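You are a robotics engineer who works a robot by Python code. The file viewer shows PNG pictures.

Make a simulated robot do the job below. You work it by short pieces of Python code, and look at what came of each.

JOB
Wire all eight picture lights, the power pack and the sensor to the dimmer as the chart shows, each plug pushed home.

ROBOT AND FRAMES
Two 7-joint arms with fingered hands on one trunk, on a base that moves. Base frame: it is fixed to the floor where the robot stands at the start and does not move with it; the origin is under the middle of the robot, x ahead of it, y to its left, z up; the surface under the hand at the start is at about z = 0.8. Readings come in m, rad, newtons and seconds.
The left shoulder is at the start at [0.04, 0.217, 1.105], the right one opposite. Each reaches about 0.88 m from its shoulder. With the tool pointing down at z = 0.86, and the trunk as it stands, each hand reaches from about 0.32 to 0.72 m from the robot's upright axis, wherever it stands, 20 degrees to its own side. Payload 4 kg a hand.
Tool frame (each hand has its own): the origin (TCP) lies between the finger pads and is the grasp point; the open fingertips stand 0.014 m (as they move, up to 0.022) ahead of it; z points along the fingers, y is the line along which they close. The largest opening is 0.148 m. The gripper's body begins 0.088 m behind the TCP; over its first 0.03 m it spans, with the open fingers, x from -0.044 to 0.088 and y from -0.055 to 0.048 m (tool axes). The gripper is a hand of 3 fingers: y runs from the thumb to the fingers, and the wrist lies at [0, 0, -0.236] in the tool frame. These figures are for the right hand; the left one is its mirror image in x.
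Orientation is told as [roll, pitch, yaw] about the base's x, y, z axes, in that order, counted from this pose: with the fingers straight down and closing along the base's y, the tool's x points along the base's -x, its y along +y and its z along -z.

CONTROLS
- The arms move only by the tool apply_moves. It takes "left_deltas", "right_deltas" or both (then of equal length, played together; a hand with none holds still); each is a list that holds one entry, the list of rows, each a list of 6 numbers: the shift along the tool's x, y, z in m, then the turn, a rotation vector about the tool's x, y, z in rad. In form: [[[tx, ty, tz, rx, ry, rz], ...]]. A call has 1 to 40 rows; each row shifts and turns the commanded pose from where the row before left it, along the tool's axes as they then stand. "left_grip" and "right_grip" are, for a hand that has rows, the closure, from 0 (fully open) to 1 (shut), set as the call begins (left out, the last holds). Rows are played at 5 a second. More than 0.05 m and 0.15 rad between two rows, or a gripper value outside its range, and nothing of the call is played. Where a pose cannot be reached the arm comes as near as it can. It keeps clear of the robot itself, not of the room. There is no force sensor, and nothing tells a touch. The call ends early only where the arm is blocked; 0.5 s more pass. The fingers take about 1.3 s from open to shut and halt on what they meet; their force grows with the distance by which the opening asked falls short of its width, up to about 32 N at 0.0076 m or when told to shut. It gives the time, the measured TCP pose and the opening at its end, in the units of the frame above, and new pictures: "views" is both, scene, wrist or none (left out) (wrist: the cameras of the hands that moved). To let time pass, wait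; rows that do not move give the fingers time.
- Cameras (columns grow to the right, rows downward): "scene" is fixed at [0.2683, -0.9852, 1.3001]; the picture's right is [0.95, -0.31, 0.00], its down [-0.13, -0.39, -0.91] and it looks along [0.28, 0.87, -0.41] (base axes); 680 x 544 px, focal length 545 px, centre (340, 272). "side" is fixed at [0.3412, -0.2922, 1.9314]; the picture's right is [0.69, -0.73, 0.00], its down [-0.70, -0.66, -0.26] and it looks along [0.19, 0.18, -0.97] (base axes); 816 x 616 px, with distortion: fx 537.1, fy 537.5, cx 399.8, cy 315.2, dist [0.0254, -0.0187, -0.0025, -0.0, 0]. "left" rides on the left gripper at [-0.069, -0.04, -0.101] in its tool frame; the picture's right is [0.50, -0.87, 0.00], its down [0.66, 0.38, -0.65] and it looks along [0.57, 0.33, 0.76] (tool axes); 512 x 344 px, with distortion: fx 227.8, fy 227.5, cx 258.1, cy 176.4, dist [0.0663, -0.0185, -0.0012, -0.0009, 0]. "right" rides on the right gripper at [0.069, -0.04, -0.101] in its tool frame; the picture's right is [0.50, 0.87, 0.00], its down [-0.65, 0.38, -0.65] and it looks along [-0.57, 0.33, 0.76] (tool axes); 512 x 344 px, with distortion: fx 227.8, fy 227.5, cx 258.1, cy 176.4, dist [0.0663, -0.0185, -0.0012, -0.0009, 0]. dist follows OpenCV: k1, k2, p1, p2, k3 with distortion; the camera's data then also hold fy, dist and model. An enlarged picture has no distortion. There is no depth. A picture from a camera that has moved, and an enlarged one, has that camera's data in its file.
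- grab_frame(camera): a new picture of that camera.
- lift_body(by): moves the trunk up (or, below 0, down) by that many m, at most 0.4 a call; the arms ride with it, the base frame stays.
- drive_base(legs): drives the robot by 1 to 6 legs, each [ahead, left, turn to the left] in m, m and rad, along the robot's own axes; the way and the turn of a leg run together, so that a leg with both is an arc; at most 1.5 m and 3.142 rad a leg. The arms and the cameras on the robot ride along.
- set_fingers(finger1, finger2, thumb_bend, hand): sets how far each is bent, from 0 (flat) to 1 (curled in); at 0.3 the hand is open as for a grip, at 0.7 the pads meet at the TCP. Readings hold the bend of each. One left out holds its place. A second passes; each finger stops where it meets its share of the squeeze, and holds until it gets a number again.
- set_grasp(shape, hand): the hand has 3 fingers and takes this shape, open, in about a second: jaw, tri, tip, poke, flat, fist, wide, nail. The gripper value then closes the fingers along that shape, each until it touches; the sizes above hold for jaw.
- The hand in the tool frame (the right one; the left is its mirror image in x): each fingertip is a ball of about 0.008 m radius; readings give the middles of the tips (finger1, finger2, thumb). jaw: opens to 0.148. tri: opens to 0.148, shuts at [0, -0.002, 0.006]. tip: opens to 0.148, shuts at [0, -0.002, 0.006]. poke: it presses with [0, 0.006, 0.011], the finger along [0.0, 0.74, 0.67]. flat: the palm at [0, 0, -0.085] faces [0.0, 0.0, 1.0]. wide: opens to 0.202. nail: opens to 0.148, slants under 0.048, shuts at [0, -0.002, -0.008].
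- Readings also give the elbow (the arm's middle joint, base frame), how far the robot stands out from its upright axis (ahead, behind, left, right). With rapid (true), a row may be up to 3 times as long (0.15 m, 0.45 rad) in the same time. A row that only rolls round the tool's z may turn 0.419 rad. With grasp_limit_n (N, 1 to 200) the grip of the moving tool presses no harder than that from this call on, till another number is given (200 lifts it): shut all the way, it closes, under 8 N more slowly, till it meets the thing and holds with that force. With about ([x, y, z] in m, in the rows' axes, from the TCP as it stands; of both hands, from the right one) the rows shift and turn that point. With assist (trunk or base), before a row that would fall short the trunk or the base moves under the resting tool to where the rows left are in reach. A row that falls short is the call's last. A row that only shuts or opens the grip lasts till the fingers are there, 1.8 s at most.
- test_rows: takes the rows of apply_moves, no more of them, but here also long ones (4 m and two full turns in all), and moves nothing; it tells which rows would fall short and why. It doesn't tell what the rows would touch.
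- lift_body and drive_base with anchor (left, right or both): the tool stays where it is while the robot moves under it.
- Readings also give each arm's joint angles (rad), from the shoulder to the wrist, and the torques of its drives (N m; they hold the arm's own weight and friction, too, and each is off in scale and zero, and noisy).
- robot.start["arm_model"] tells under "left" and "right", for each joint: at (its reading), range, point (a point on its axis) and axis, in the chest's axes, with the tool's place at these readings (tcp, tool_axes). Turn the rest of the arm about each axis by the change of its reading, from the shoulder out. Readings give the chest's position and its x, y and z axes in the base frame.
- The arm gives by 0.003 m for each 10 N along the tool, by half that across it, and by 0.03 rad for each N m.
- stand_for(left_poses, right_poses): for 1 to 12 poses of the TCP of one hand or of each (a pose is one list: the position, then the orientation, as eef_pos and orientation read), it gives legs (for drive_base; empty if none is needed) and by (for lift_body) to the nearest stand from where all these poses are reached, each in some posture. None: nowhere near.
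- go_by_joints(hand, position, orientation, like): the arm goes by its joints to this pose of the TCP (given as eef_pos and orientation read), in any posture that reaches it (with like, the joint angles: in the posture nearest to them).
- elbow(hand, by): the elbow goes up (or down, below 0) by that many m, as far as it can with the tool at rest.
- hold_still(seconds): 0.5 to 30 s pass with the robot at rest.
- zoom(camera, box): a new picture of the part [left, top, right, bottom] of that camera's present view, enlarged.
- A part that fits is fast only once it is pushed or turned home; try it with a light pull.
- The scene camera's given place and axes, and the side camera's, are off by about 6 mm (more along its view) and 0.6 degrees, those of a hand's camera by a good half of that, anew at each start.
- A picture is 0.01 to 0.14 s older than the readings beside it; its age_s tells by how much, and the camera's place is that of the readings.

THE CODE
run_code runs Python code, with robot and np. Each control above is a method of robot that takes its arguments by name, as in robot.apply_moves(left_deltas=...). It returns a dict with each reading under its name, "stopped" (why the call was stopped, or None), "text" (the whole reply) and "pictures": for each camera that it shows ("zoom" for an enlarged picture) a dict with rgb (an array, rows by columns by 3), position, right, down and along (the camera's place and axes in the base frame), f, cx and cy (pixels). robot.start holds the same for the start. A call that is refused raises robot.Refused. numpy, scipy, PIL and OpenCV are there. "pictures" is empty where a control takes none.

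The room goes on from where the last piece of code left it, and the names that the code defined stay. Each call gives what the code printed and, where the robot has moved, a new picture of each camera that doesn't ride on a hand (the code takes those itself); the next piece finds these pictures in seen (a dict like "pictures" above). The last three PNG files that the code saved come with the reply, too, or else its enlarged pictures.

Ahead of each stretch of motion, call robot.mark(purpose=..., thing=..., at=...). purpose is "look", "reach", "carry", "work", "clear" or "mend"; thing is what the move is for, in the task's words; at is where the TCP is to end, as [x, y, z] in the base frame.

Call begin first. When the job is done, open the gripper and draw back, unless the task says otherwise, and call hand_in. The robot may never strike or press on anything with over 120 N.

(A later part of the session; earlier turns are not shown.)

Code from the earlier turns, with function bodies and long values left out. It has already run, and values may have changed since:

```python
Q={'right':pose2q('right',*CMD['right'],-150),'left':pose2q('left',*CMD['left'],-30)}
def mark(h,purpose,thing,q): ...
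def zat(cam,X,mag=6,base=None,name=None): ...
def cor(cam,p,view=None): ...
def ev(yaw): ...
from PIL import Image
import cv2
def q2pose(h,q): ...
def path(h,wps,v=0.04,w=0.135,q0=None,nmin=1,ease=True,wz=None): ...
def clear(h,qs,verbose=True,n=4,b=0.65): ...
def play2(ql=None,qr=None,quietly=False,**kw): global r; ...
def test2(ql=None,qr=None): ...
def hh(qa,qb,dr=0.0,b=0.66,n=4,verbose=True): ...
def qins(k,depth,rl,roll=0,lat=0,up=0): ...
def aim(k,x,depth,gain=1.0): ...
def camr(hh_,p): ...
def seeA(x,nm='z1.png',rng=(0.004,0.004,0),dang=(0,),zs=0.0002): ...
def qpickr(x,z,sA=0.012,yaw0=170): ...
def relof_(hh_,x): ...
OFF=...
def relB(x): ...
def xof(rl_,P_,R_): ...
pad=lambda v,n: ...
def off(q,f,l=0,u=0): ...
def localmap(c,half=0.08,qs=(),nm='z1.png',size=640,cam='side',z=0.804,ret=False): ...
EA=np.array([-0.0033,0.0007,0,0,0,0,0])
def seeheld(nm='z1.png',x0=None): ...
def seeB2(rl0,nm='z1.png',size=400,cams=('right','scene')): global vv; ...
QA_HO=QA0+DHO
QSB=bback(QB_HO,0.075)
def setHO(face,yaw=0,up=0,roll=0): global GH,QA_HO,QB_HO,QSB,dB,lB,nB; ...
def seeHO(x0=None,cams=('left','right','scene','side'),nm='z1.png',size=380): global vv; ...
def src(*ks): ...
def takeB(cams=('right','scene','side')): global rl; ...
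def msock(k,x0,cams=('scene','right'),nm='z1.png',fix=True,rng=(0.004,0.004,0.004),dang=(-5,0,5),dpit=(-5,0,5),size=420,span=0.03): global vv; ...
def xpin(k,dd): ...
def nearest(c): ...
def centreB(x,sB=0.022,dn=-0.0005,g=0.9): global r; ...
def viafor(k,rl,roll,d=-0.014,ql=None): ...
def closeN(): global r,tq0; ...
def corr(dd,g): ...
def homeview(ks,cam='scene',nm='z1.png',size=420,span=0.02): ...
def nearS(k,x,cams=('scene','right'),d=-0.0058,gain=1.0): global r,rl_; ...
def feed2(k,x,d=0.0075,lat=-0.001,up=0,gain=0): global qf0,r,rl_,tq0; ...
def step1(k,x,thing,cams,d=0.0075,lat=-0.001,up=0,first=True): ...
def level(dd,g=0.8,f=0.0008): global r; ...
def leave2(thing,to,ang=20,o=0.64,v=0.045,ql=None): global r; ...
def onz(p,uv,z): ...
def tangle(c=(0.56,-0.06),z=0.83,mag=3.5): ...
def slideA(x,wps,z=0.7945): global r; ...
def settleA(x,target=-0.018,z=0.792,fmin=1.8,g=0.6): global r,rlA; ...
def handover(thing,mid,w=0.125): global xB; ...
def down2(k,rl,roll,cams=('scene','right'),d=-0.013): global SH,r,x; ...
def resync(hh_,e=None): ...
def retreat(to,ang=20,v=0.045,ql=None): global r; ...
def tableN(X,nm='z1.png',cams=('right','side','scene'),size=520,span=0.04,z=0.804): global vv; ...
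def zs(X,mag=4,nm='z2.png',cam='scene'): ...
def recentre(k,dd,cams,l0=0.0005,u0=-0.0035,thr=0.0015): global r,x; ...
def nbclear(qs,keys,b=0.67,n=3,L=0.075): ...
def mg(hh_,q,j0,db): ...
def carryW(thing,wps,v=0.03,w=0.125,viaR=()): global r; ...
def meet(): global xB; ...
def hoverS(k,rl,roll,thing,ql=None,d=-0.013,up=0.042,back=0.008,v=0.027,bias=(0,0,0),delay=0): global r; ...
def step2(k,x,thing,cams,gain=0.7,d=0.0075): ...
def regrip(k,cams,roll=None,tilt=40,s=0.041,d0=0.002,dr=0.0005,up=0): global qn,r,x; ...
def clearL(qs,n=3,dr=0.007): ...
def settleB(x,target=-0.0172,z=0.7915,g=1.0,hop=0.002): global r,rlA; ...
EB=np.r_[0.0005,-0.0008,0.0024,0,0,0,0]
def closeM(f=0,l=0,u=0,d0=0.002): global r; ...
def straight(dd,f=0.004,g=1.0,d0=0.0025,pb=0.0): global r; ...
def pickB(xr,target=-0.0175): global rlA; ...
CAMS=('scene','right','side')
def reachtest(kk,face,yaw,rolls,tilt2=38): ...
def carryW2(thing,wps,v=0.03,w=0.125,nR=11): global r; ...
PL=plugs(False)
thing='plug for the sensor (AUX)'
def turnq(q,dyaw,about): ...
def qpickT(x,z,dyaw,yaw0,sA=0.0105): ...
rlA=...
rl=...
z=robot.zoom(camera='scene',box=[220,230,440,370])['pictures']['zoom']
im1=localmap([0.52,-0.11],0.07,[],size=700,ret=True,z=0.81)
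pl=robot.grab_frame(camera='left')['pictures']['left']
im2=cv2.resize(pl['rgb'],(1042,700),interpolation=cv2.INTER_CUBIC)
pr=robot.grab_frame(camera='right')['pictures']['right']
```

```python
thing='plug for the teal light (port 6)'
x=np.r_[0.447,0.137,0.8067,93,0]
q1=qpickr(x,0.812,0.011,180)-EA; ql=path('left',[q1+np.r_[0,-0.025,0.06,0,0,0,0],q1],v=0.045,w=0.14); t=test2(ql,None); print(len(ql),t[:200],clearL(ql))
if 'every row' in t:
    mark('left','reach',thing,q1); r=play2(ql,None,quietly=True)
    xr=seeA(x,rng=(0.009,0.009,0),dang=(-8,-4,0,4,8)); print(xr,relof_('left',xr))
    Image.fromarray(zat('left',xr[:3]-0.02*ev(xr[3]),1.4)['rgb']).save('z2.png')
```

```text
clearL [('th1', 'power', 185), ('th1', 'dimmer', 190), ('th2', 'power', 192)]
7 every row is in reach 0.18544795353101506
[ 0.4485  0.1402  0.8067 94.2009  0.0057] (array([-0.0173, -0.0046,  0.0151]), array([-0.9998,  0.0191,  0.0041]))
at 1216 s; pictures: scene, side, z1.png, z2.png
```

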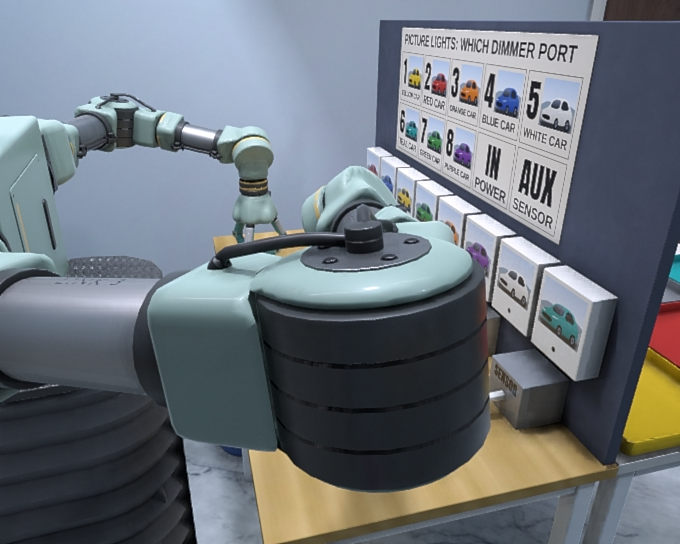

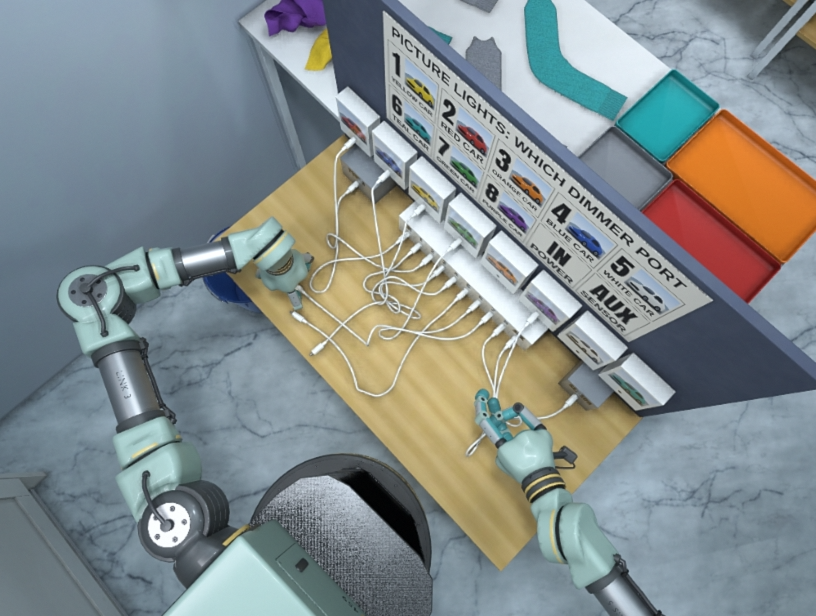

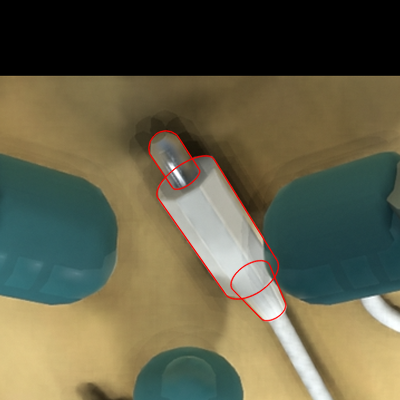

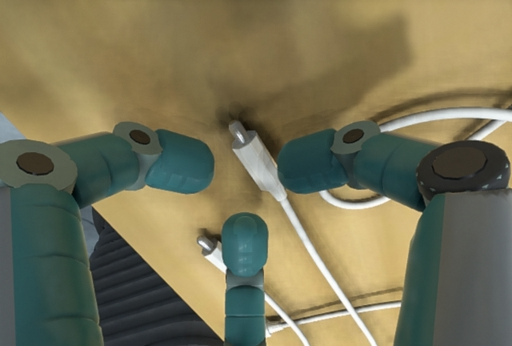

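```python
ok,xr=pickB(xr); print(ok,rlA)
```

```text
z 0.792 F [-0.4  0.   0.7] tcp z 0.8019
z 0.791 F [-0.9  0.4  0.9] tcp z 0.8011
z 0.79 F [-0.7  0.3  0.4] tcp z 0.8004
z 0.789 F [ 0.1 -0.2 -1. ] tcp z 0.8
ball in tool [-17.1  -3.6  -6.7] [-1.    -0.002  0.002]
1219.5 [[-0.0135, 0.009, -0.0089], [0.0142, 0.0087, -0.0078], [0.0003, -0.0155, -0.0084]]
held: score 33 ball [-16.5  -0.9  -5.9] yaw 8.4 pitch -1.4 [[-0.0137, 0.0074, -0.0089], [0.0123, 0.007, -0.0088], [0.0003, -0.0155, -0.0084]]
True (array([-0.0165, -0.0009, -0.0059]), array([-0.9891,  0.1452, -0.0249]))
at 1221 s; pictures: scene, side, z2.png, z1.png
```

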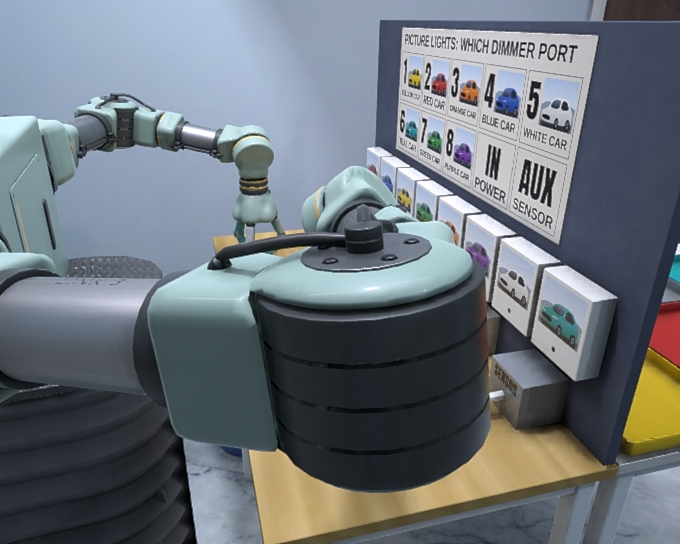

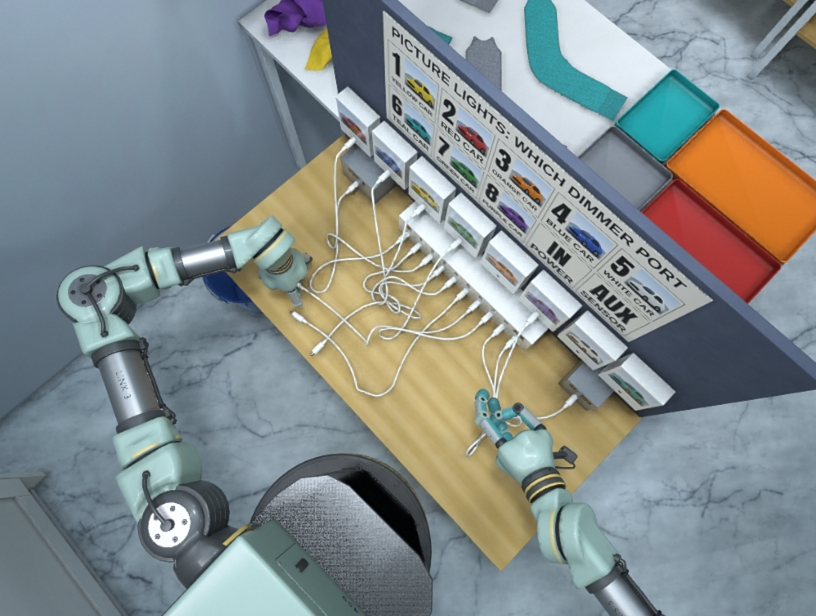

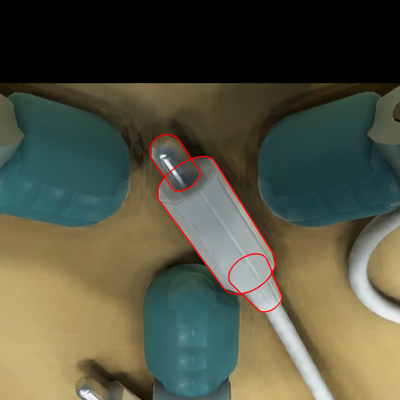

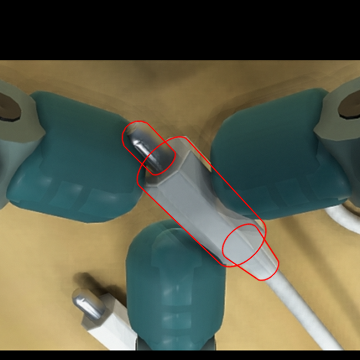

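```python
print(thing,Q,r['time_s']); rlA=seeheld()
w1=np.r_[0.445,0.11,0.92,182,0,0,0]; w2=np.r_[0.46,0.02,1.02,168,-8,0,0]; w3=np.r_[0.50,-0.12,1.04,142,-24,0,0]
ql=path('left',[w1,w2,w3,QA_HO],v=0.03,w=0.125); print(len(ql),QA_HO.round(3),clearL(ql),hh(ql,[Q['right']]*len(ql),b=0.62,verbose=False),test2(ql,None)[:200])
```

```text
plug for the teal light (port 6) {'right': array([  0.5132,  -0.3341,   1.0152, 380.    ,  40.    ,  54.    , 180.    ]), 'left': array([  0.4409,   0.1178,   0.813 , 184.2009,   0.    ,   0.    ,   0.    ])} 1220.6
held: score 33 ball [-16.5  -0.9  -5.9] yaw 8.2 pitch -1.5 [[-0.0137, 0.0074, -0.0089], [0.0123, 0.007, -0.0088], [0.0003, -0.0155, -0.0084]]
clearL [('cam', 'lights', 107), ('cam', 'wall', 112), ('nr1', 'lights', 116)]
21 [  0.562  -0.274   0.971 110.    -45.      0.      0.   ] 0.1069409381846218 0.03 every row is in reach
at 1221 s; pictures: scene, side, z1.png
```

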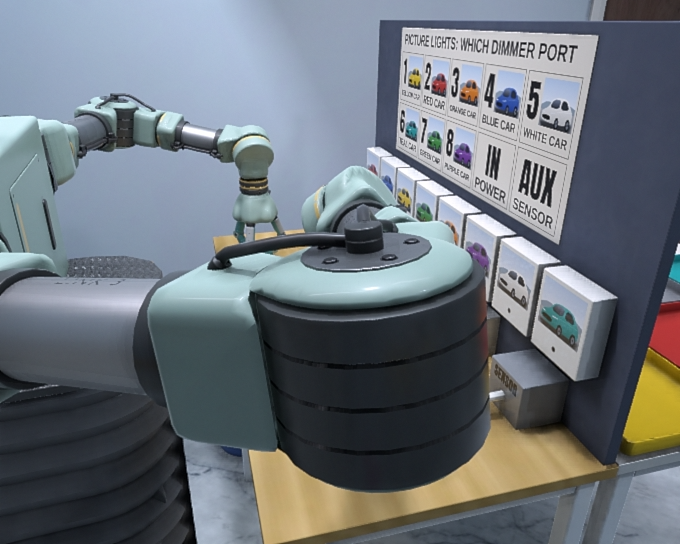

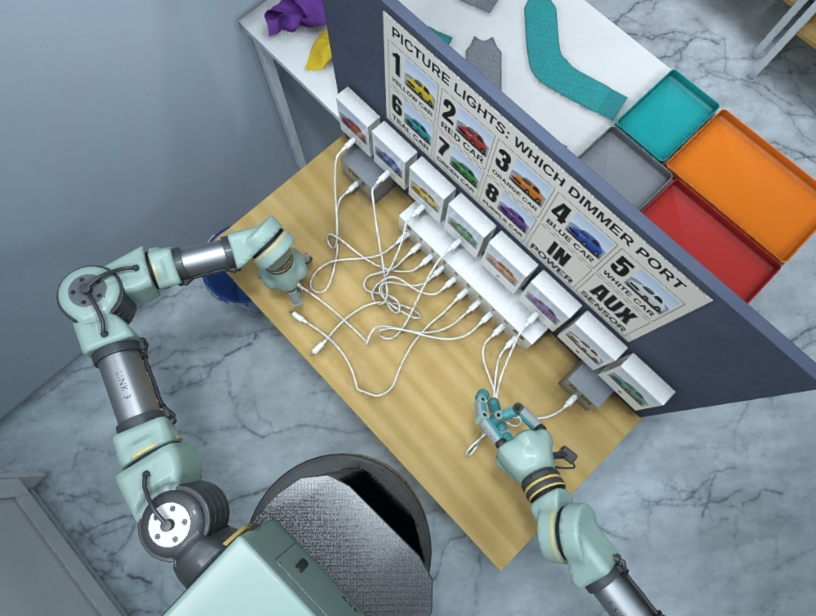

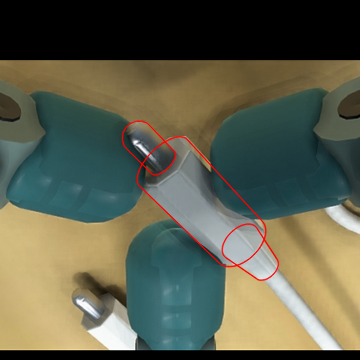

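```python
mark('left','carry',thing,QA_HO); ql=path('left',[w1,w2,w3],v=0.03,w=0.125); r=play2(ql,None,quietly=True); print(r['left_fingertips'])
rlA=seeheld(); Image.open('z1.png').copy().save('z2.png')
pr=robot.grab_frame(camera='right')['pictures']['right']; pl=robot.grab_frame(camera='left')['pictures']['left']
Image.fromarray(np.hstack([cv2.resize(p_['rgb'],(860,578),interpolation=cv2.INTER_CUBIC) for p_ in (pl,pr)])).save('z1.png')
```

```text
[[-0.0137, 0.0074, -0.0089], [0.0122, 0.0074, -0.0076], [-0.0008, -0.0164, -0.0089]]
held: score 24 ball [-17.4  -3.5  -5.6] yaw 5.8 pitch -1.0 [[-0.0137, 0.0074, -0.0089], [0.0122, 0.0074, -0.0076], [-0.0008, -0.0164, -0.0089]]
at 1224 s; pictures: scene, side, z2.png, z1.png
```

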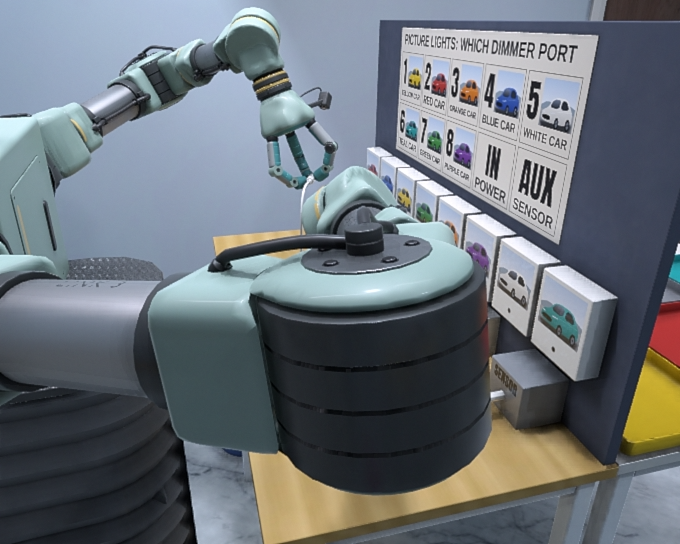

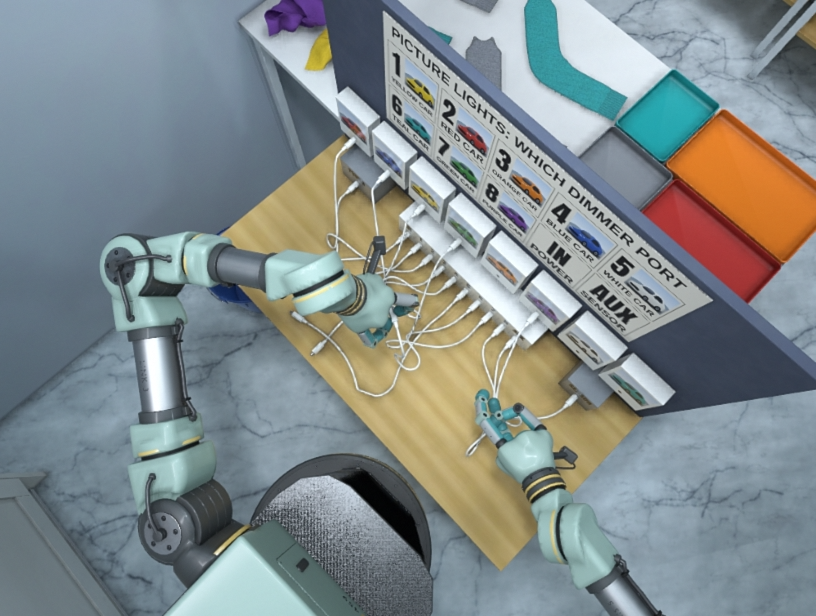

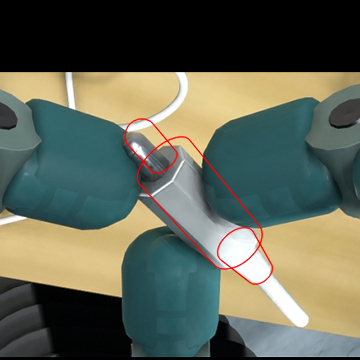

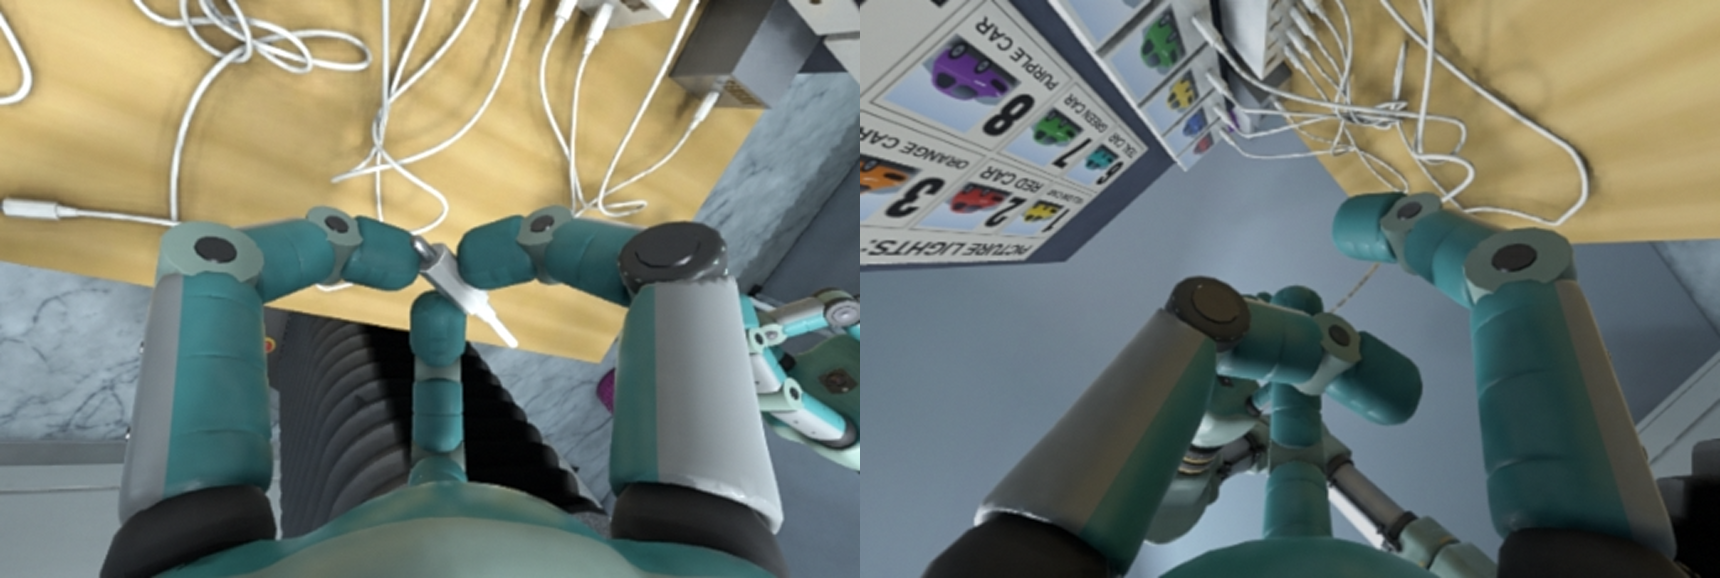

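```python
ql=path('left',[np.r_[0.535,-0.2,1.005,124,-36,0,0],QA_HO],v=0.025,w=0.11); r=play2(ql,None,quietly=True); print(r['left_fingertips'])
xB=seeHO(cams=('left','right','side'),nm='z2.png')
```

```text
[[-0.0137, 0.0074, -0.0089], [0.0122, 0.0074, -0.0076], [-0.0008, -0.0164, -0.0089]]
plug [ 0.5755 -0.2634  0.9881 28.7662  1.9839] score 85 in left [-16.1  -2.   -7. ] [-0.99  0.13 -0.07]
at 1227 s; pictures: scene, side, z2.png
```

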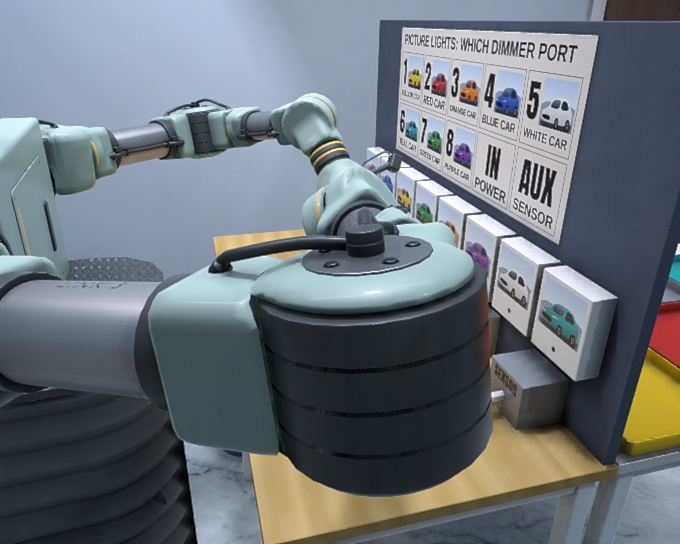

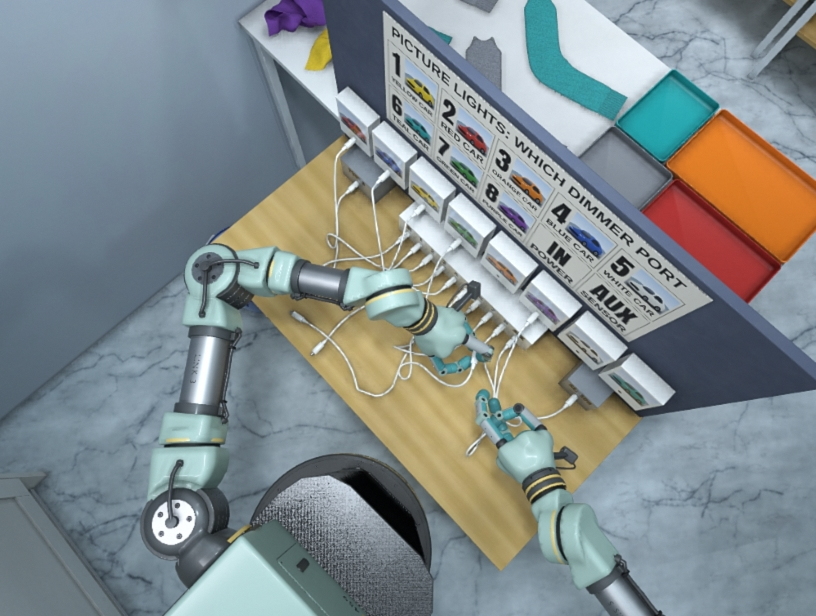

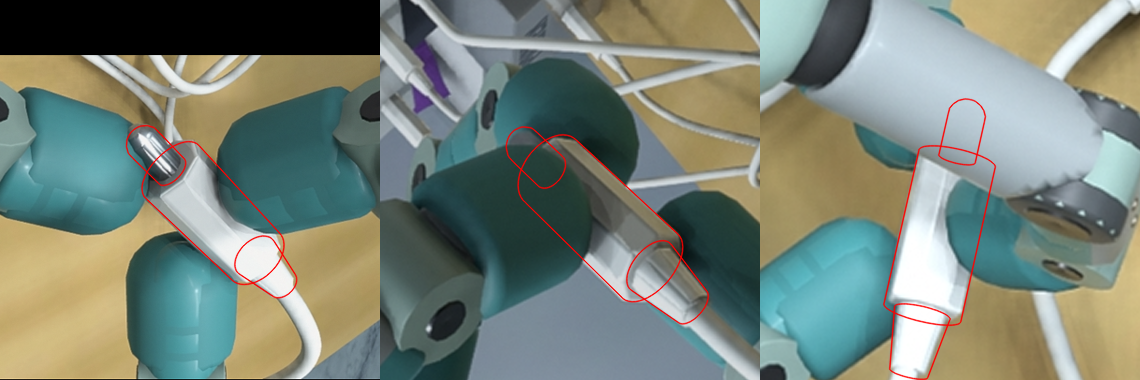

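```python
print(meet())
```

```text
plug [ 0.5755 -0.2634  0.9881 28.7373  2.0218] score 85 in left [-16.1  -2.   -6.9] [-0.99  0.13 -0.07]
[(('frT', 'fT-1'), np.float64(1.4)), (('frT', 'fT1'), np.float64(3.2)), (('fr0', 'fT-1'), np.float64(3.3)), (('thT', 'fT-1'), np.float64(3.5))]
[  0.55   -0.277   0.988 385.023  44.062  53.895 180.   ] every row is in reach
plug [ 0.5761 -0.2633  0.9874 26.5044  3.6643] score 76 in left [-16.5  -1.8  -6.2] [-0.99  0.12 -0.03]
pinch point: sB, n, lateral mm [21.1  1.1 -3.6]
True
at 1228 s; pictures: scene, side, z2.png, z1.png
```

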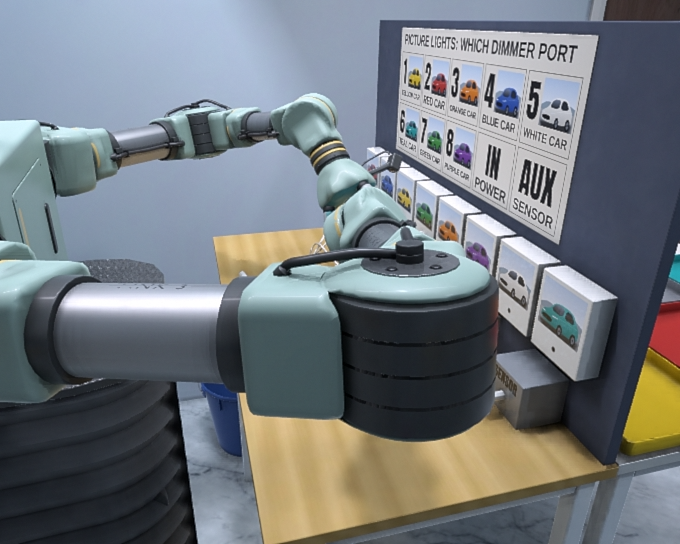

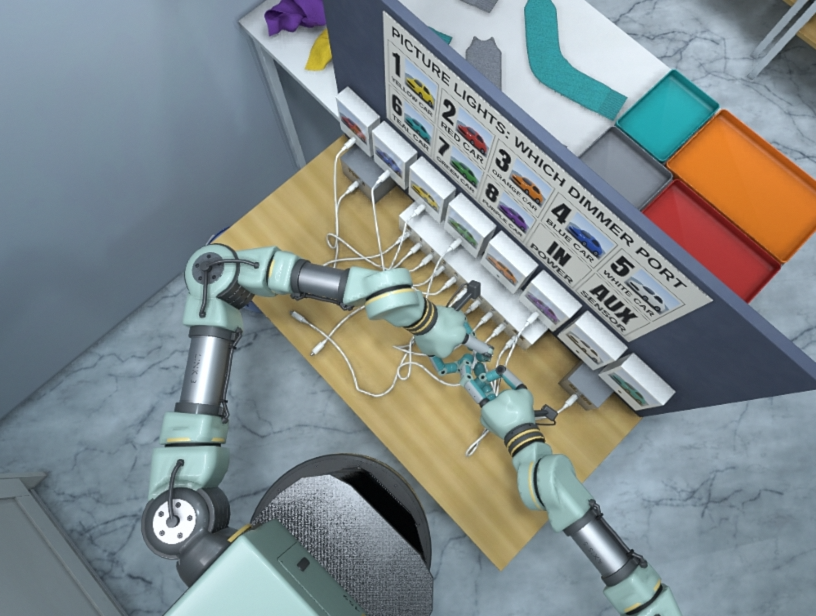

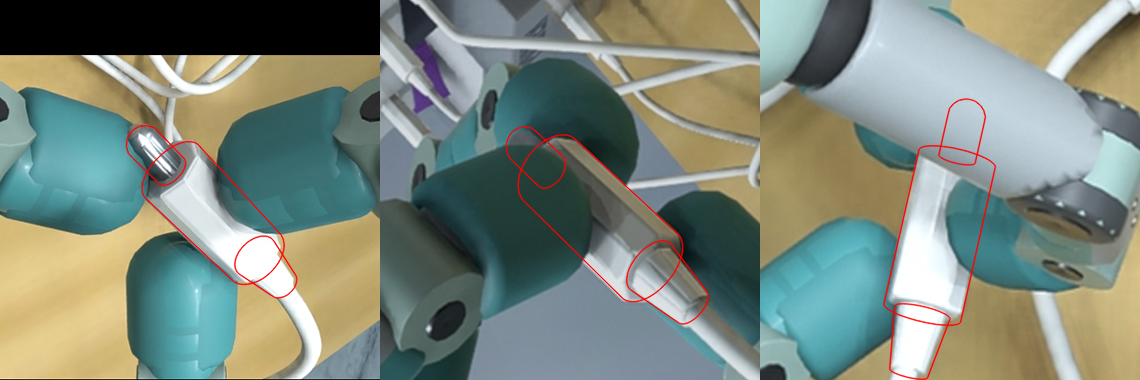

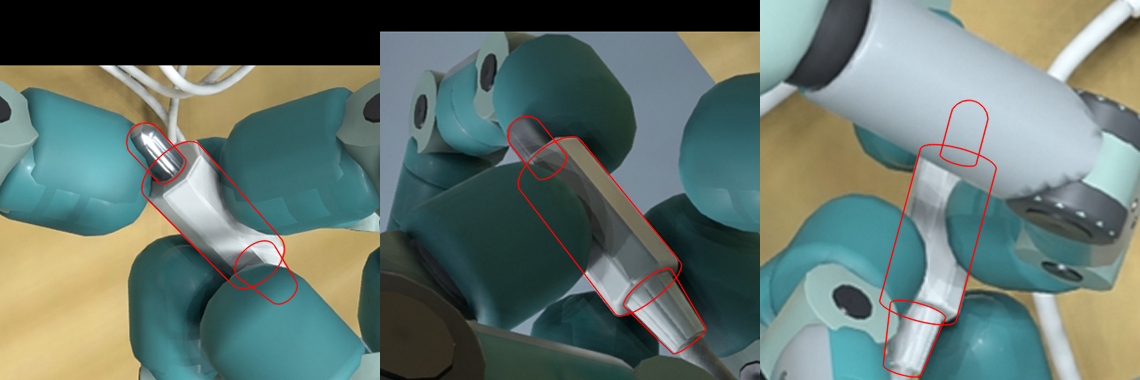

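```python
centreB(xB,g=0.7); v=relB(xB)
if -0.0026<v[1]<0.0011: print(takeB(cams=('right','side')))
```

```text
pinch point: sB, n, lateral mm [21.1  1.1 -3.6]
pinch point: sB, n, lateral mm [21.4 -1.1 -0.6]
pinch point: sB, n, lateral mm [21.4 -1.1 -0.6]
[0.67, 0.65, 1.0] [[0.01, 0.0053, 0.008], [-0.0142, 0.0051, 0.0093]] sep 0.0242
1233.4 [[0.0084, 0.0022, 0.0066], [-0.0144, 0.0059, 0.0101]]
score 87 54 in pinch [ -1.6 -17.9  24.2] [ 0.051 -0.743  0.668] tilt 41.9
s 20.2 n -2.9
True
at 1234 s; pictures: scene, side, z1.png
```

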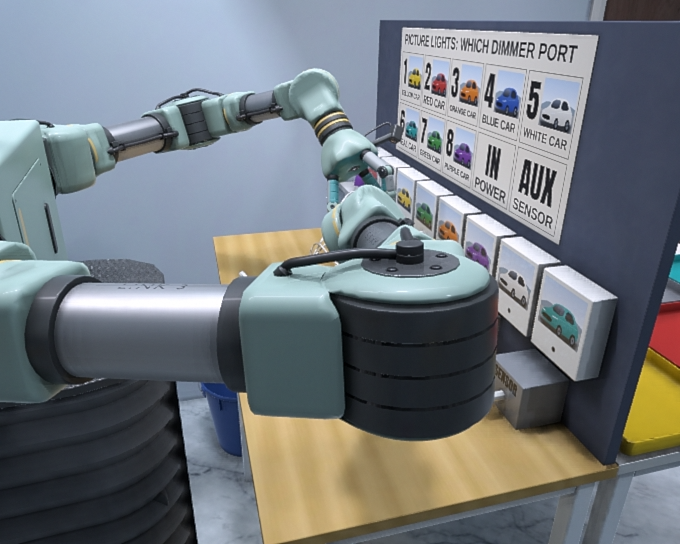

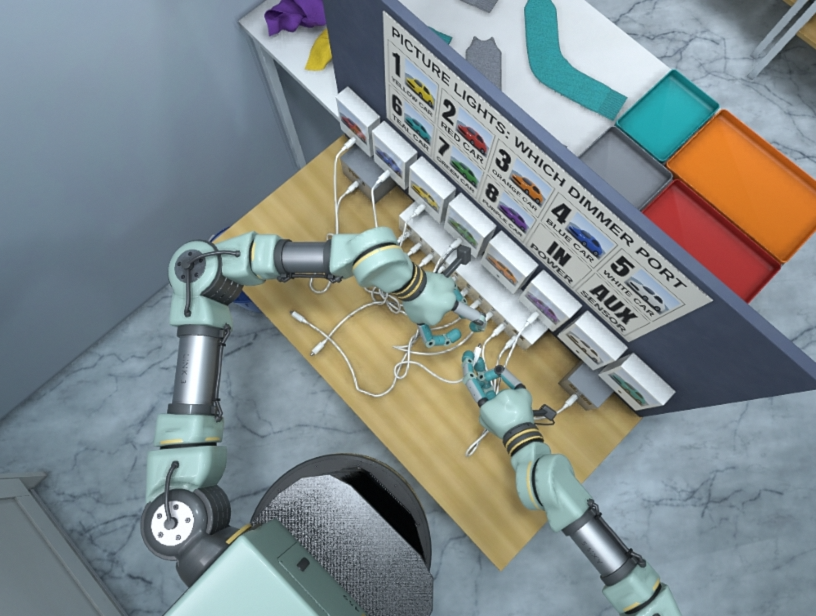

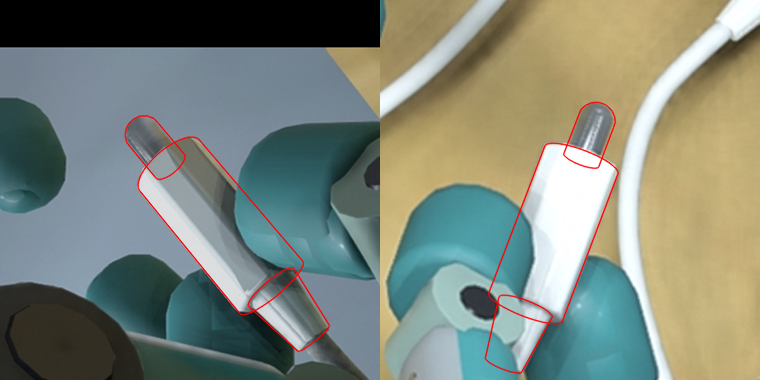

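```python
k='teal'; roll=12
ql=path('left',[np.r_[0.48,-0.08,1.03,152,-14,0,0],np.r_[0.41,0.05,0.96,186,0,0,0]],v=0.045,w=0.14)
pre=qins(k,-0.014,rl,roll)-EB; mid=qins(k,-0.034,rl,roll,up=0.012); print(pre.round(3))
v1=np.r_[0.565,-0.36,0.985,375,40,38,180]; v2=np.r_[0.60,-0.45,0.955,365,41,20,180]
qr=np.vstack([[Q['right']]*2,path('right',[v1,v2],v=0.022,w=0.1)])
n=max(len(ql),len(qr)); t=test2(ql,np.vstack([qr,path('right',[mid,pre,off(pre,0.022)],q0=v2,v=0.03,w=0.1)])); c=hh(pad(ql,n)[2:],pad(qr,n)[2:],dr=0.006,b=0.67,verbose=False); print(len(qr),c,t[:200]); cw=clear('right',qr,n=2)
if 'every row' in t and c>0.008:
    mark('right','carry',thing,pre); r=play2(ql,qr,quietly=True); print(r['right_fingertips'][:2])
    rl2=seeB2(rl,nm='z2.png',cams=('right','side')); localmap([0.55,-0.27],0.21,[],size=800,z=0.83)
```

```text
[  0.662  -0.509   0.916 359.983  42.568  12.    180.   ]
12 0.03 every row is in reach
clear [('thumbk', 'lights', 101), ('f10', 'sensor', 106)]
[[0.0079, 0.001, 0.0051], [-0.0161, 0.006, 0.01]]
in pinch [ -3.2 -19.1  25.2] [ 0.061 -0.775  0.629] tilt 39.1 axis at tips [-4.8  1.8  8.2]
at 1239 s; pictures: scene, side, z2.png, z1.png
```

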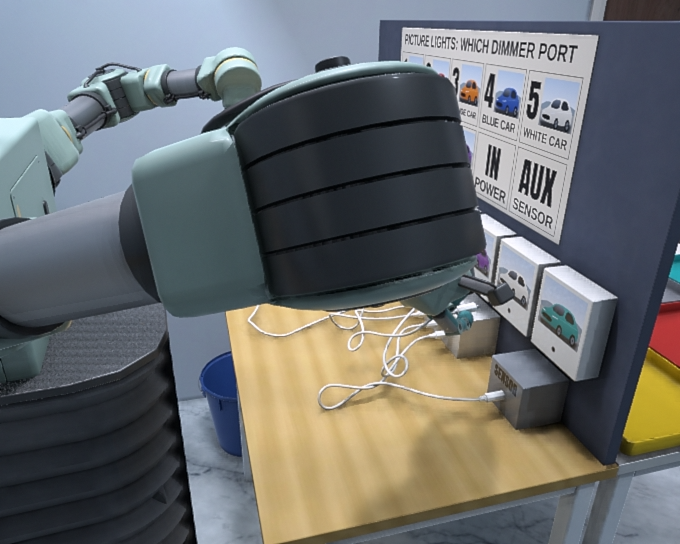

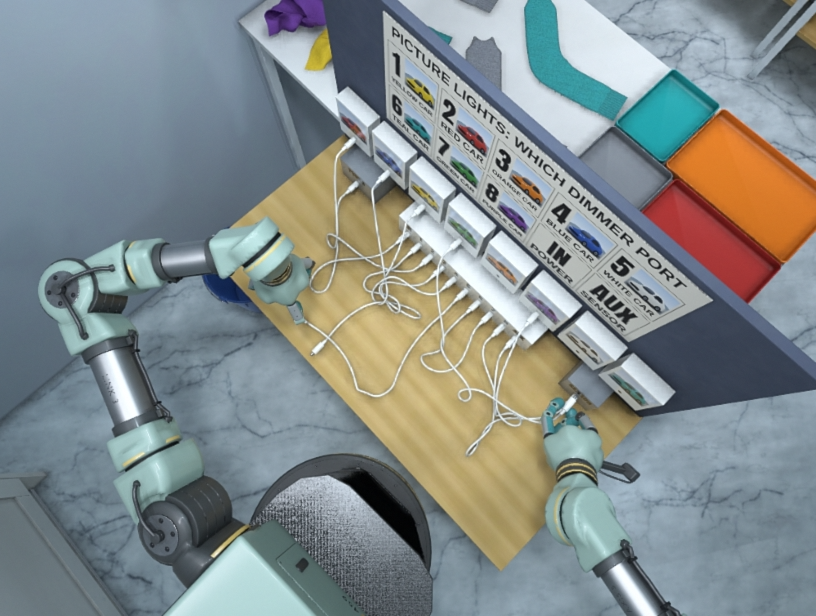

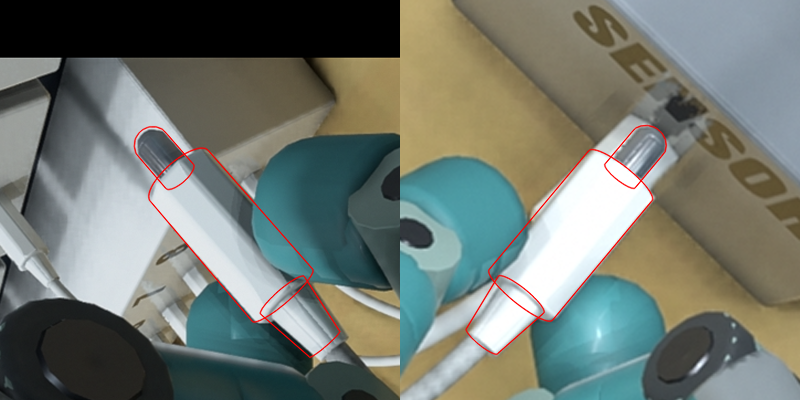

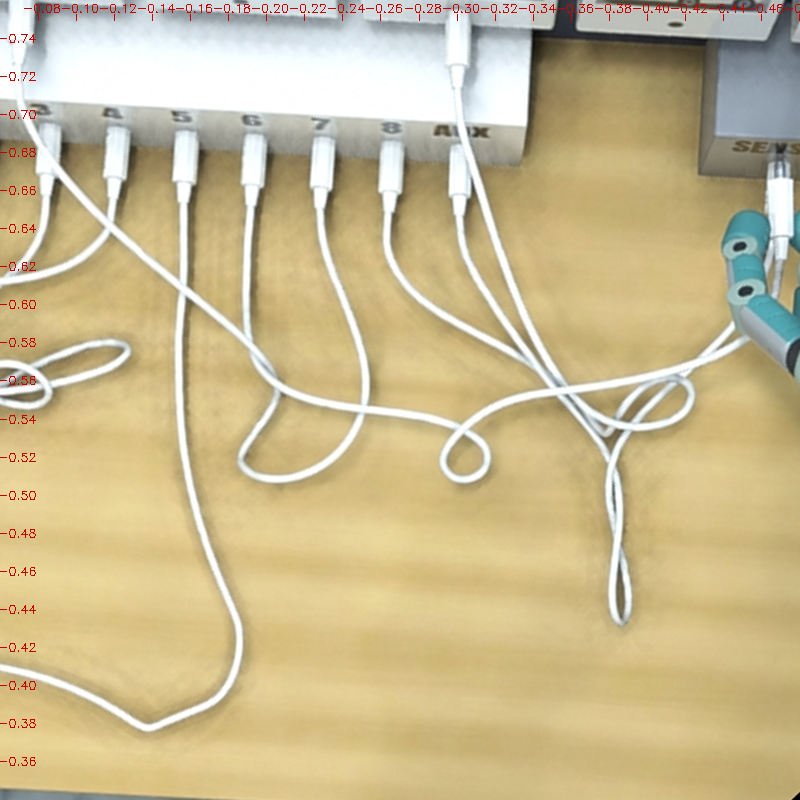

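```python
rl=rl2; pre=qins(k,-0.017,rl,roll)-EB; mid=qins(k,-0.036,rl,roll,up=0.010)
qr=path('right',[mid,pre],v=0.016,w=0.08); qr=np.vstack([qr,qr[-1:]]); t=test2(None,np.vstack([qr,[off(pre,0.025)]])); print(pre.round(3),t[:200]); cw=clear('right',[off(pre+EB,0.024)],n=3)
if 'every row' in t:
    r=play2(None,qr,quietly=True); print(r['right_fingertips'][:2],r['right_elbow'])
    SH={}; x=msock(k,xof(rl,*q2pose('right',Q['right']+EB)),cams=CAMS,dang=(-8,-4,0,4,8),dpit=(-8,-4,0,4,8),rng=(0.005,0.005,0.005),span=0.034)
```

```text
[  0.658  -0.511   0.917 360.581  39.838  12.    180.   ] every row is in reach
clear [('thumbk', 'lights', 16), ('f10', 'lights', 24), ('f20', 'lights', 27)]
[[0.0074, 0.0025, 0.0047], [-0.0161, 0.006, 0.01]] [0.3467, -0.7629, 1.2176]
scene shift [ 0.1 -0.1 -0.1] ; right shift [ 0.8 -0.2  0.1] ; side shift [ 0.1 -0.3 -0. ] ; ball (depth,left,up) [-18.   -2.    6.4] yaw err 0.5 pitch -3.6
at 1246 s; pictures: scene, side, z1.png
```

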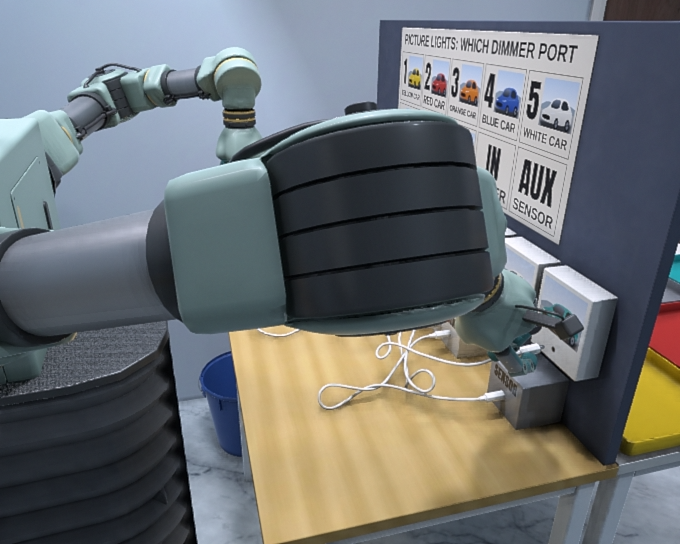

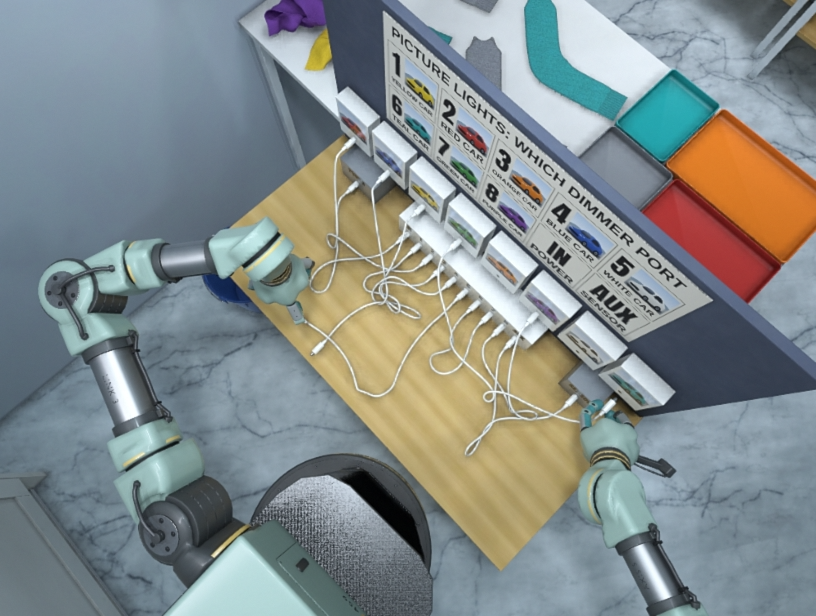

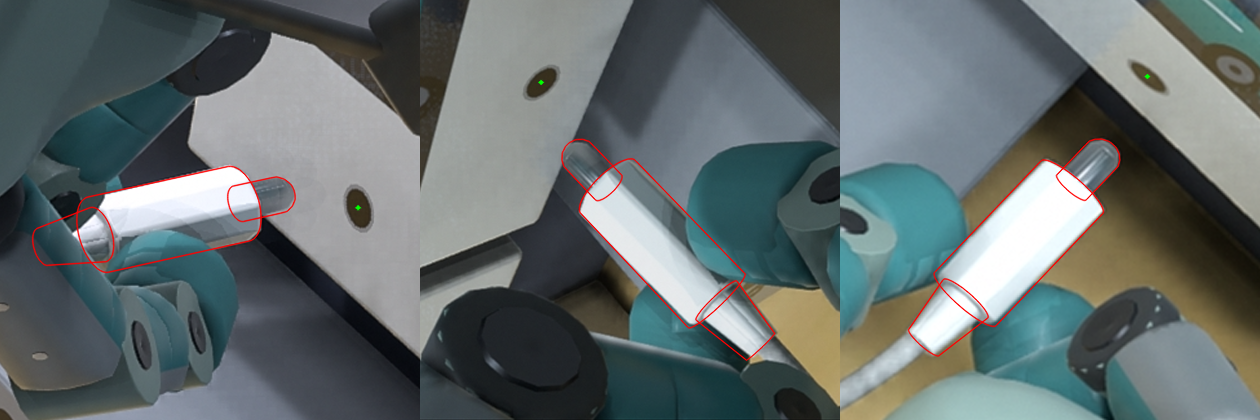

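```python
qa,rl_=aim(k,x,-0.0065,gain=0.7); print(qa.round(3),(rl_[0]*1000).round(1),rl_[1].round(3)); c=clear('right',[off(qa+EB,0.009)],n=3)
G_=np.array(r['right_fingertips'][:2]).mean(0); a_=relof_('right',np.r_[x[:3]+OFF['scene'],x[3:]]); d_=G_-a_[0]; nn=np.array([0,-a_[1][2],a_[1][1]]); nn/=np.linalg.norm(nn); print('s %.1f n %.1f'%((-d_@a_[1]-0.0068)*1000,d_@nn*1000))
if c>0.004: x,dd=step2(k,x,thing,CAMS,d=0.0072); print(dd)
```

```text
[  0.669  -0.509   0.912 359.721  37.244  12.    180.   ] [ -2.4 -24.6  17.8] [ 0.04  -0.812  0.582]
clear [('thumbk', 'lights', 18), ('f10', 'lights', 28), ('f20', 'lights', 30)]
s 23.0 n -3.1
scene shift [ 0.2 -0.1 -0. ] ; right shift [ 1.2 -0.3  0. ] ; side shift [ 0.  -0.3 -0. ] ; ball (depth,left,up) [-4.4  1.4  0. ] yaw err -0.5 pitch -3.2
[1.972, 0.627, -2.175, 1.761, -2.187, 0.869, 1.23]
scene shift [ 0.2 -0.1 -0. ] ; right shift [0.9 0.1 0.3] ; side shift [ 0.  -0.3 -0. ] ; ball (depth,left,up) [-1.9 -1.1  2.1] yaw err -0.4 pitch -0.5
None
at 1253 s; pictures: scene, side, z1.png, z2.png
```

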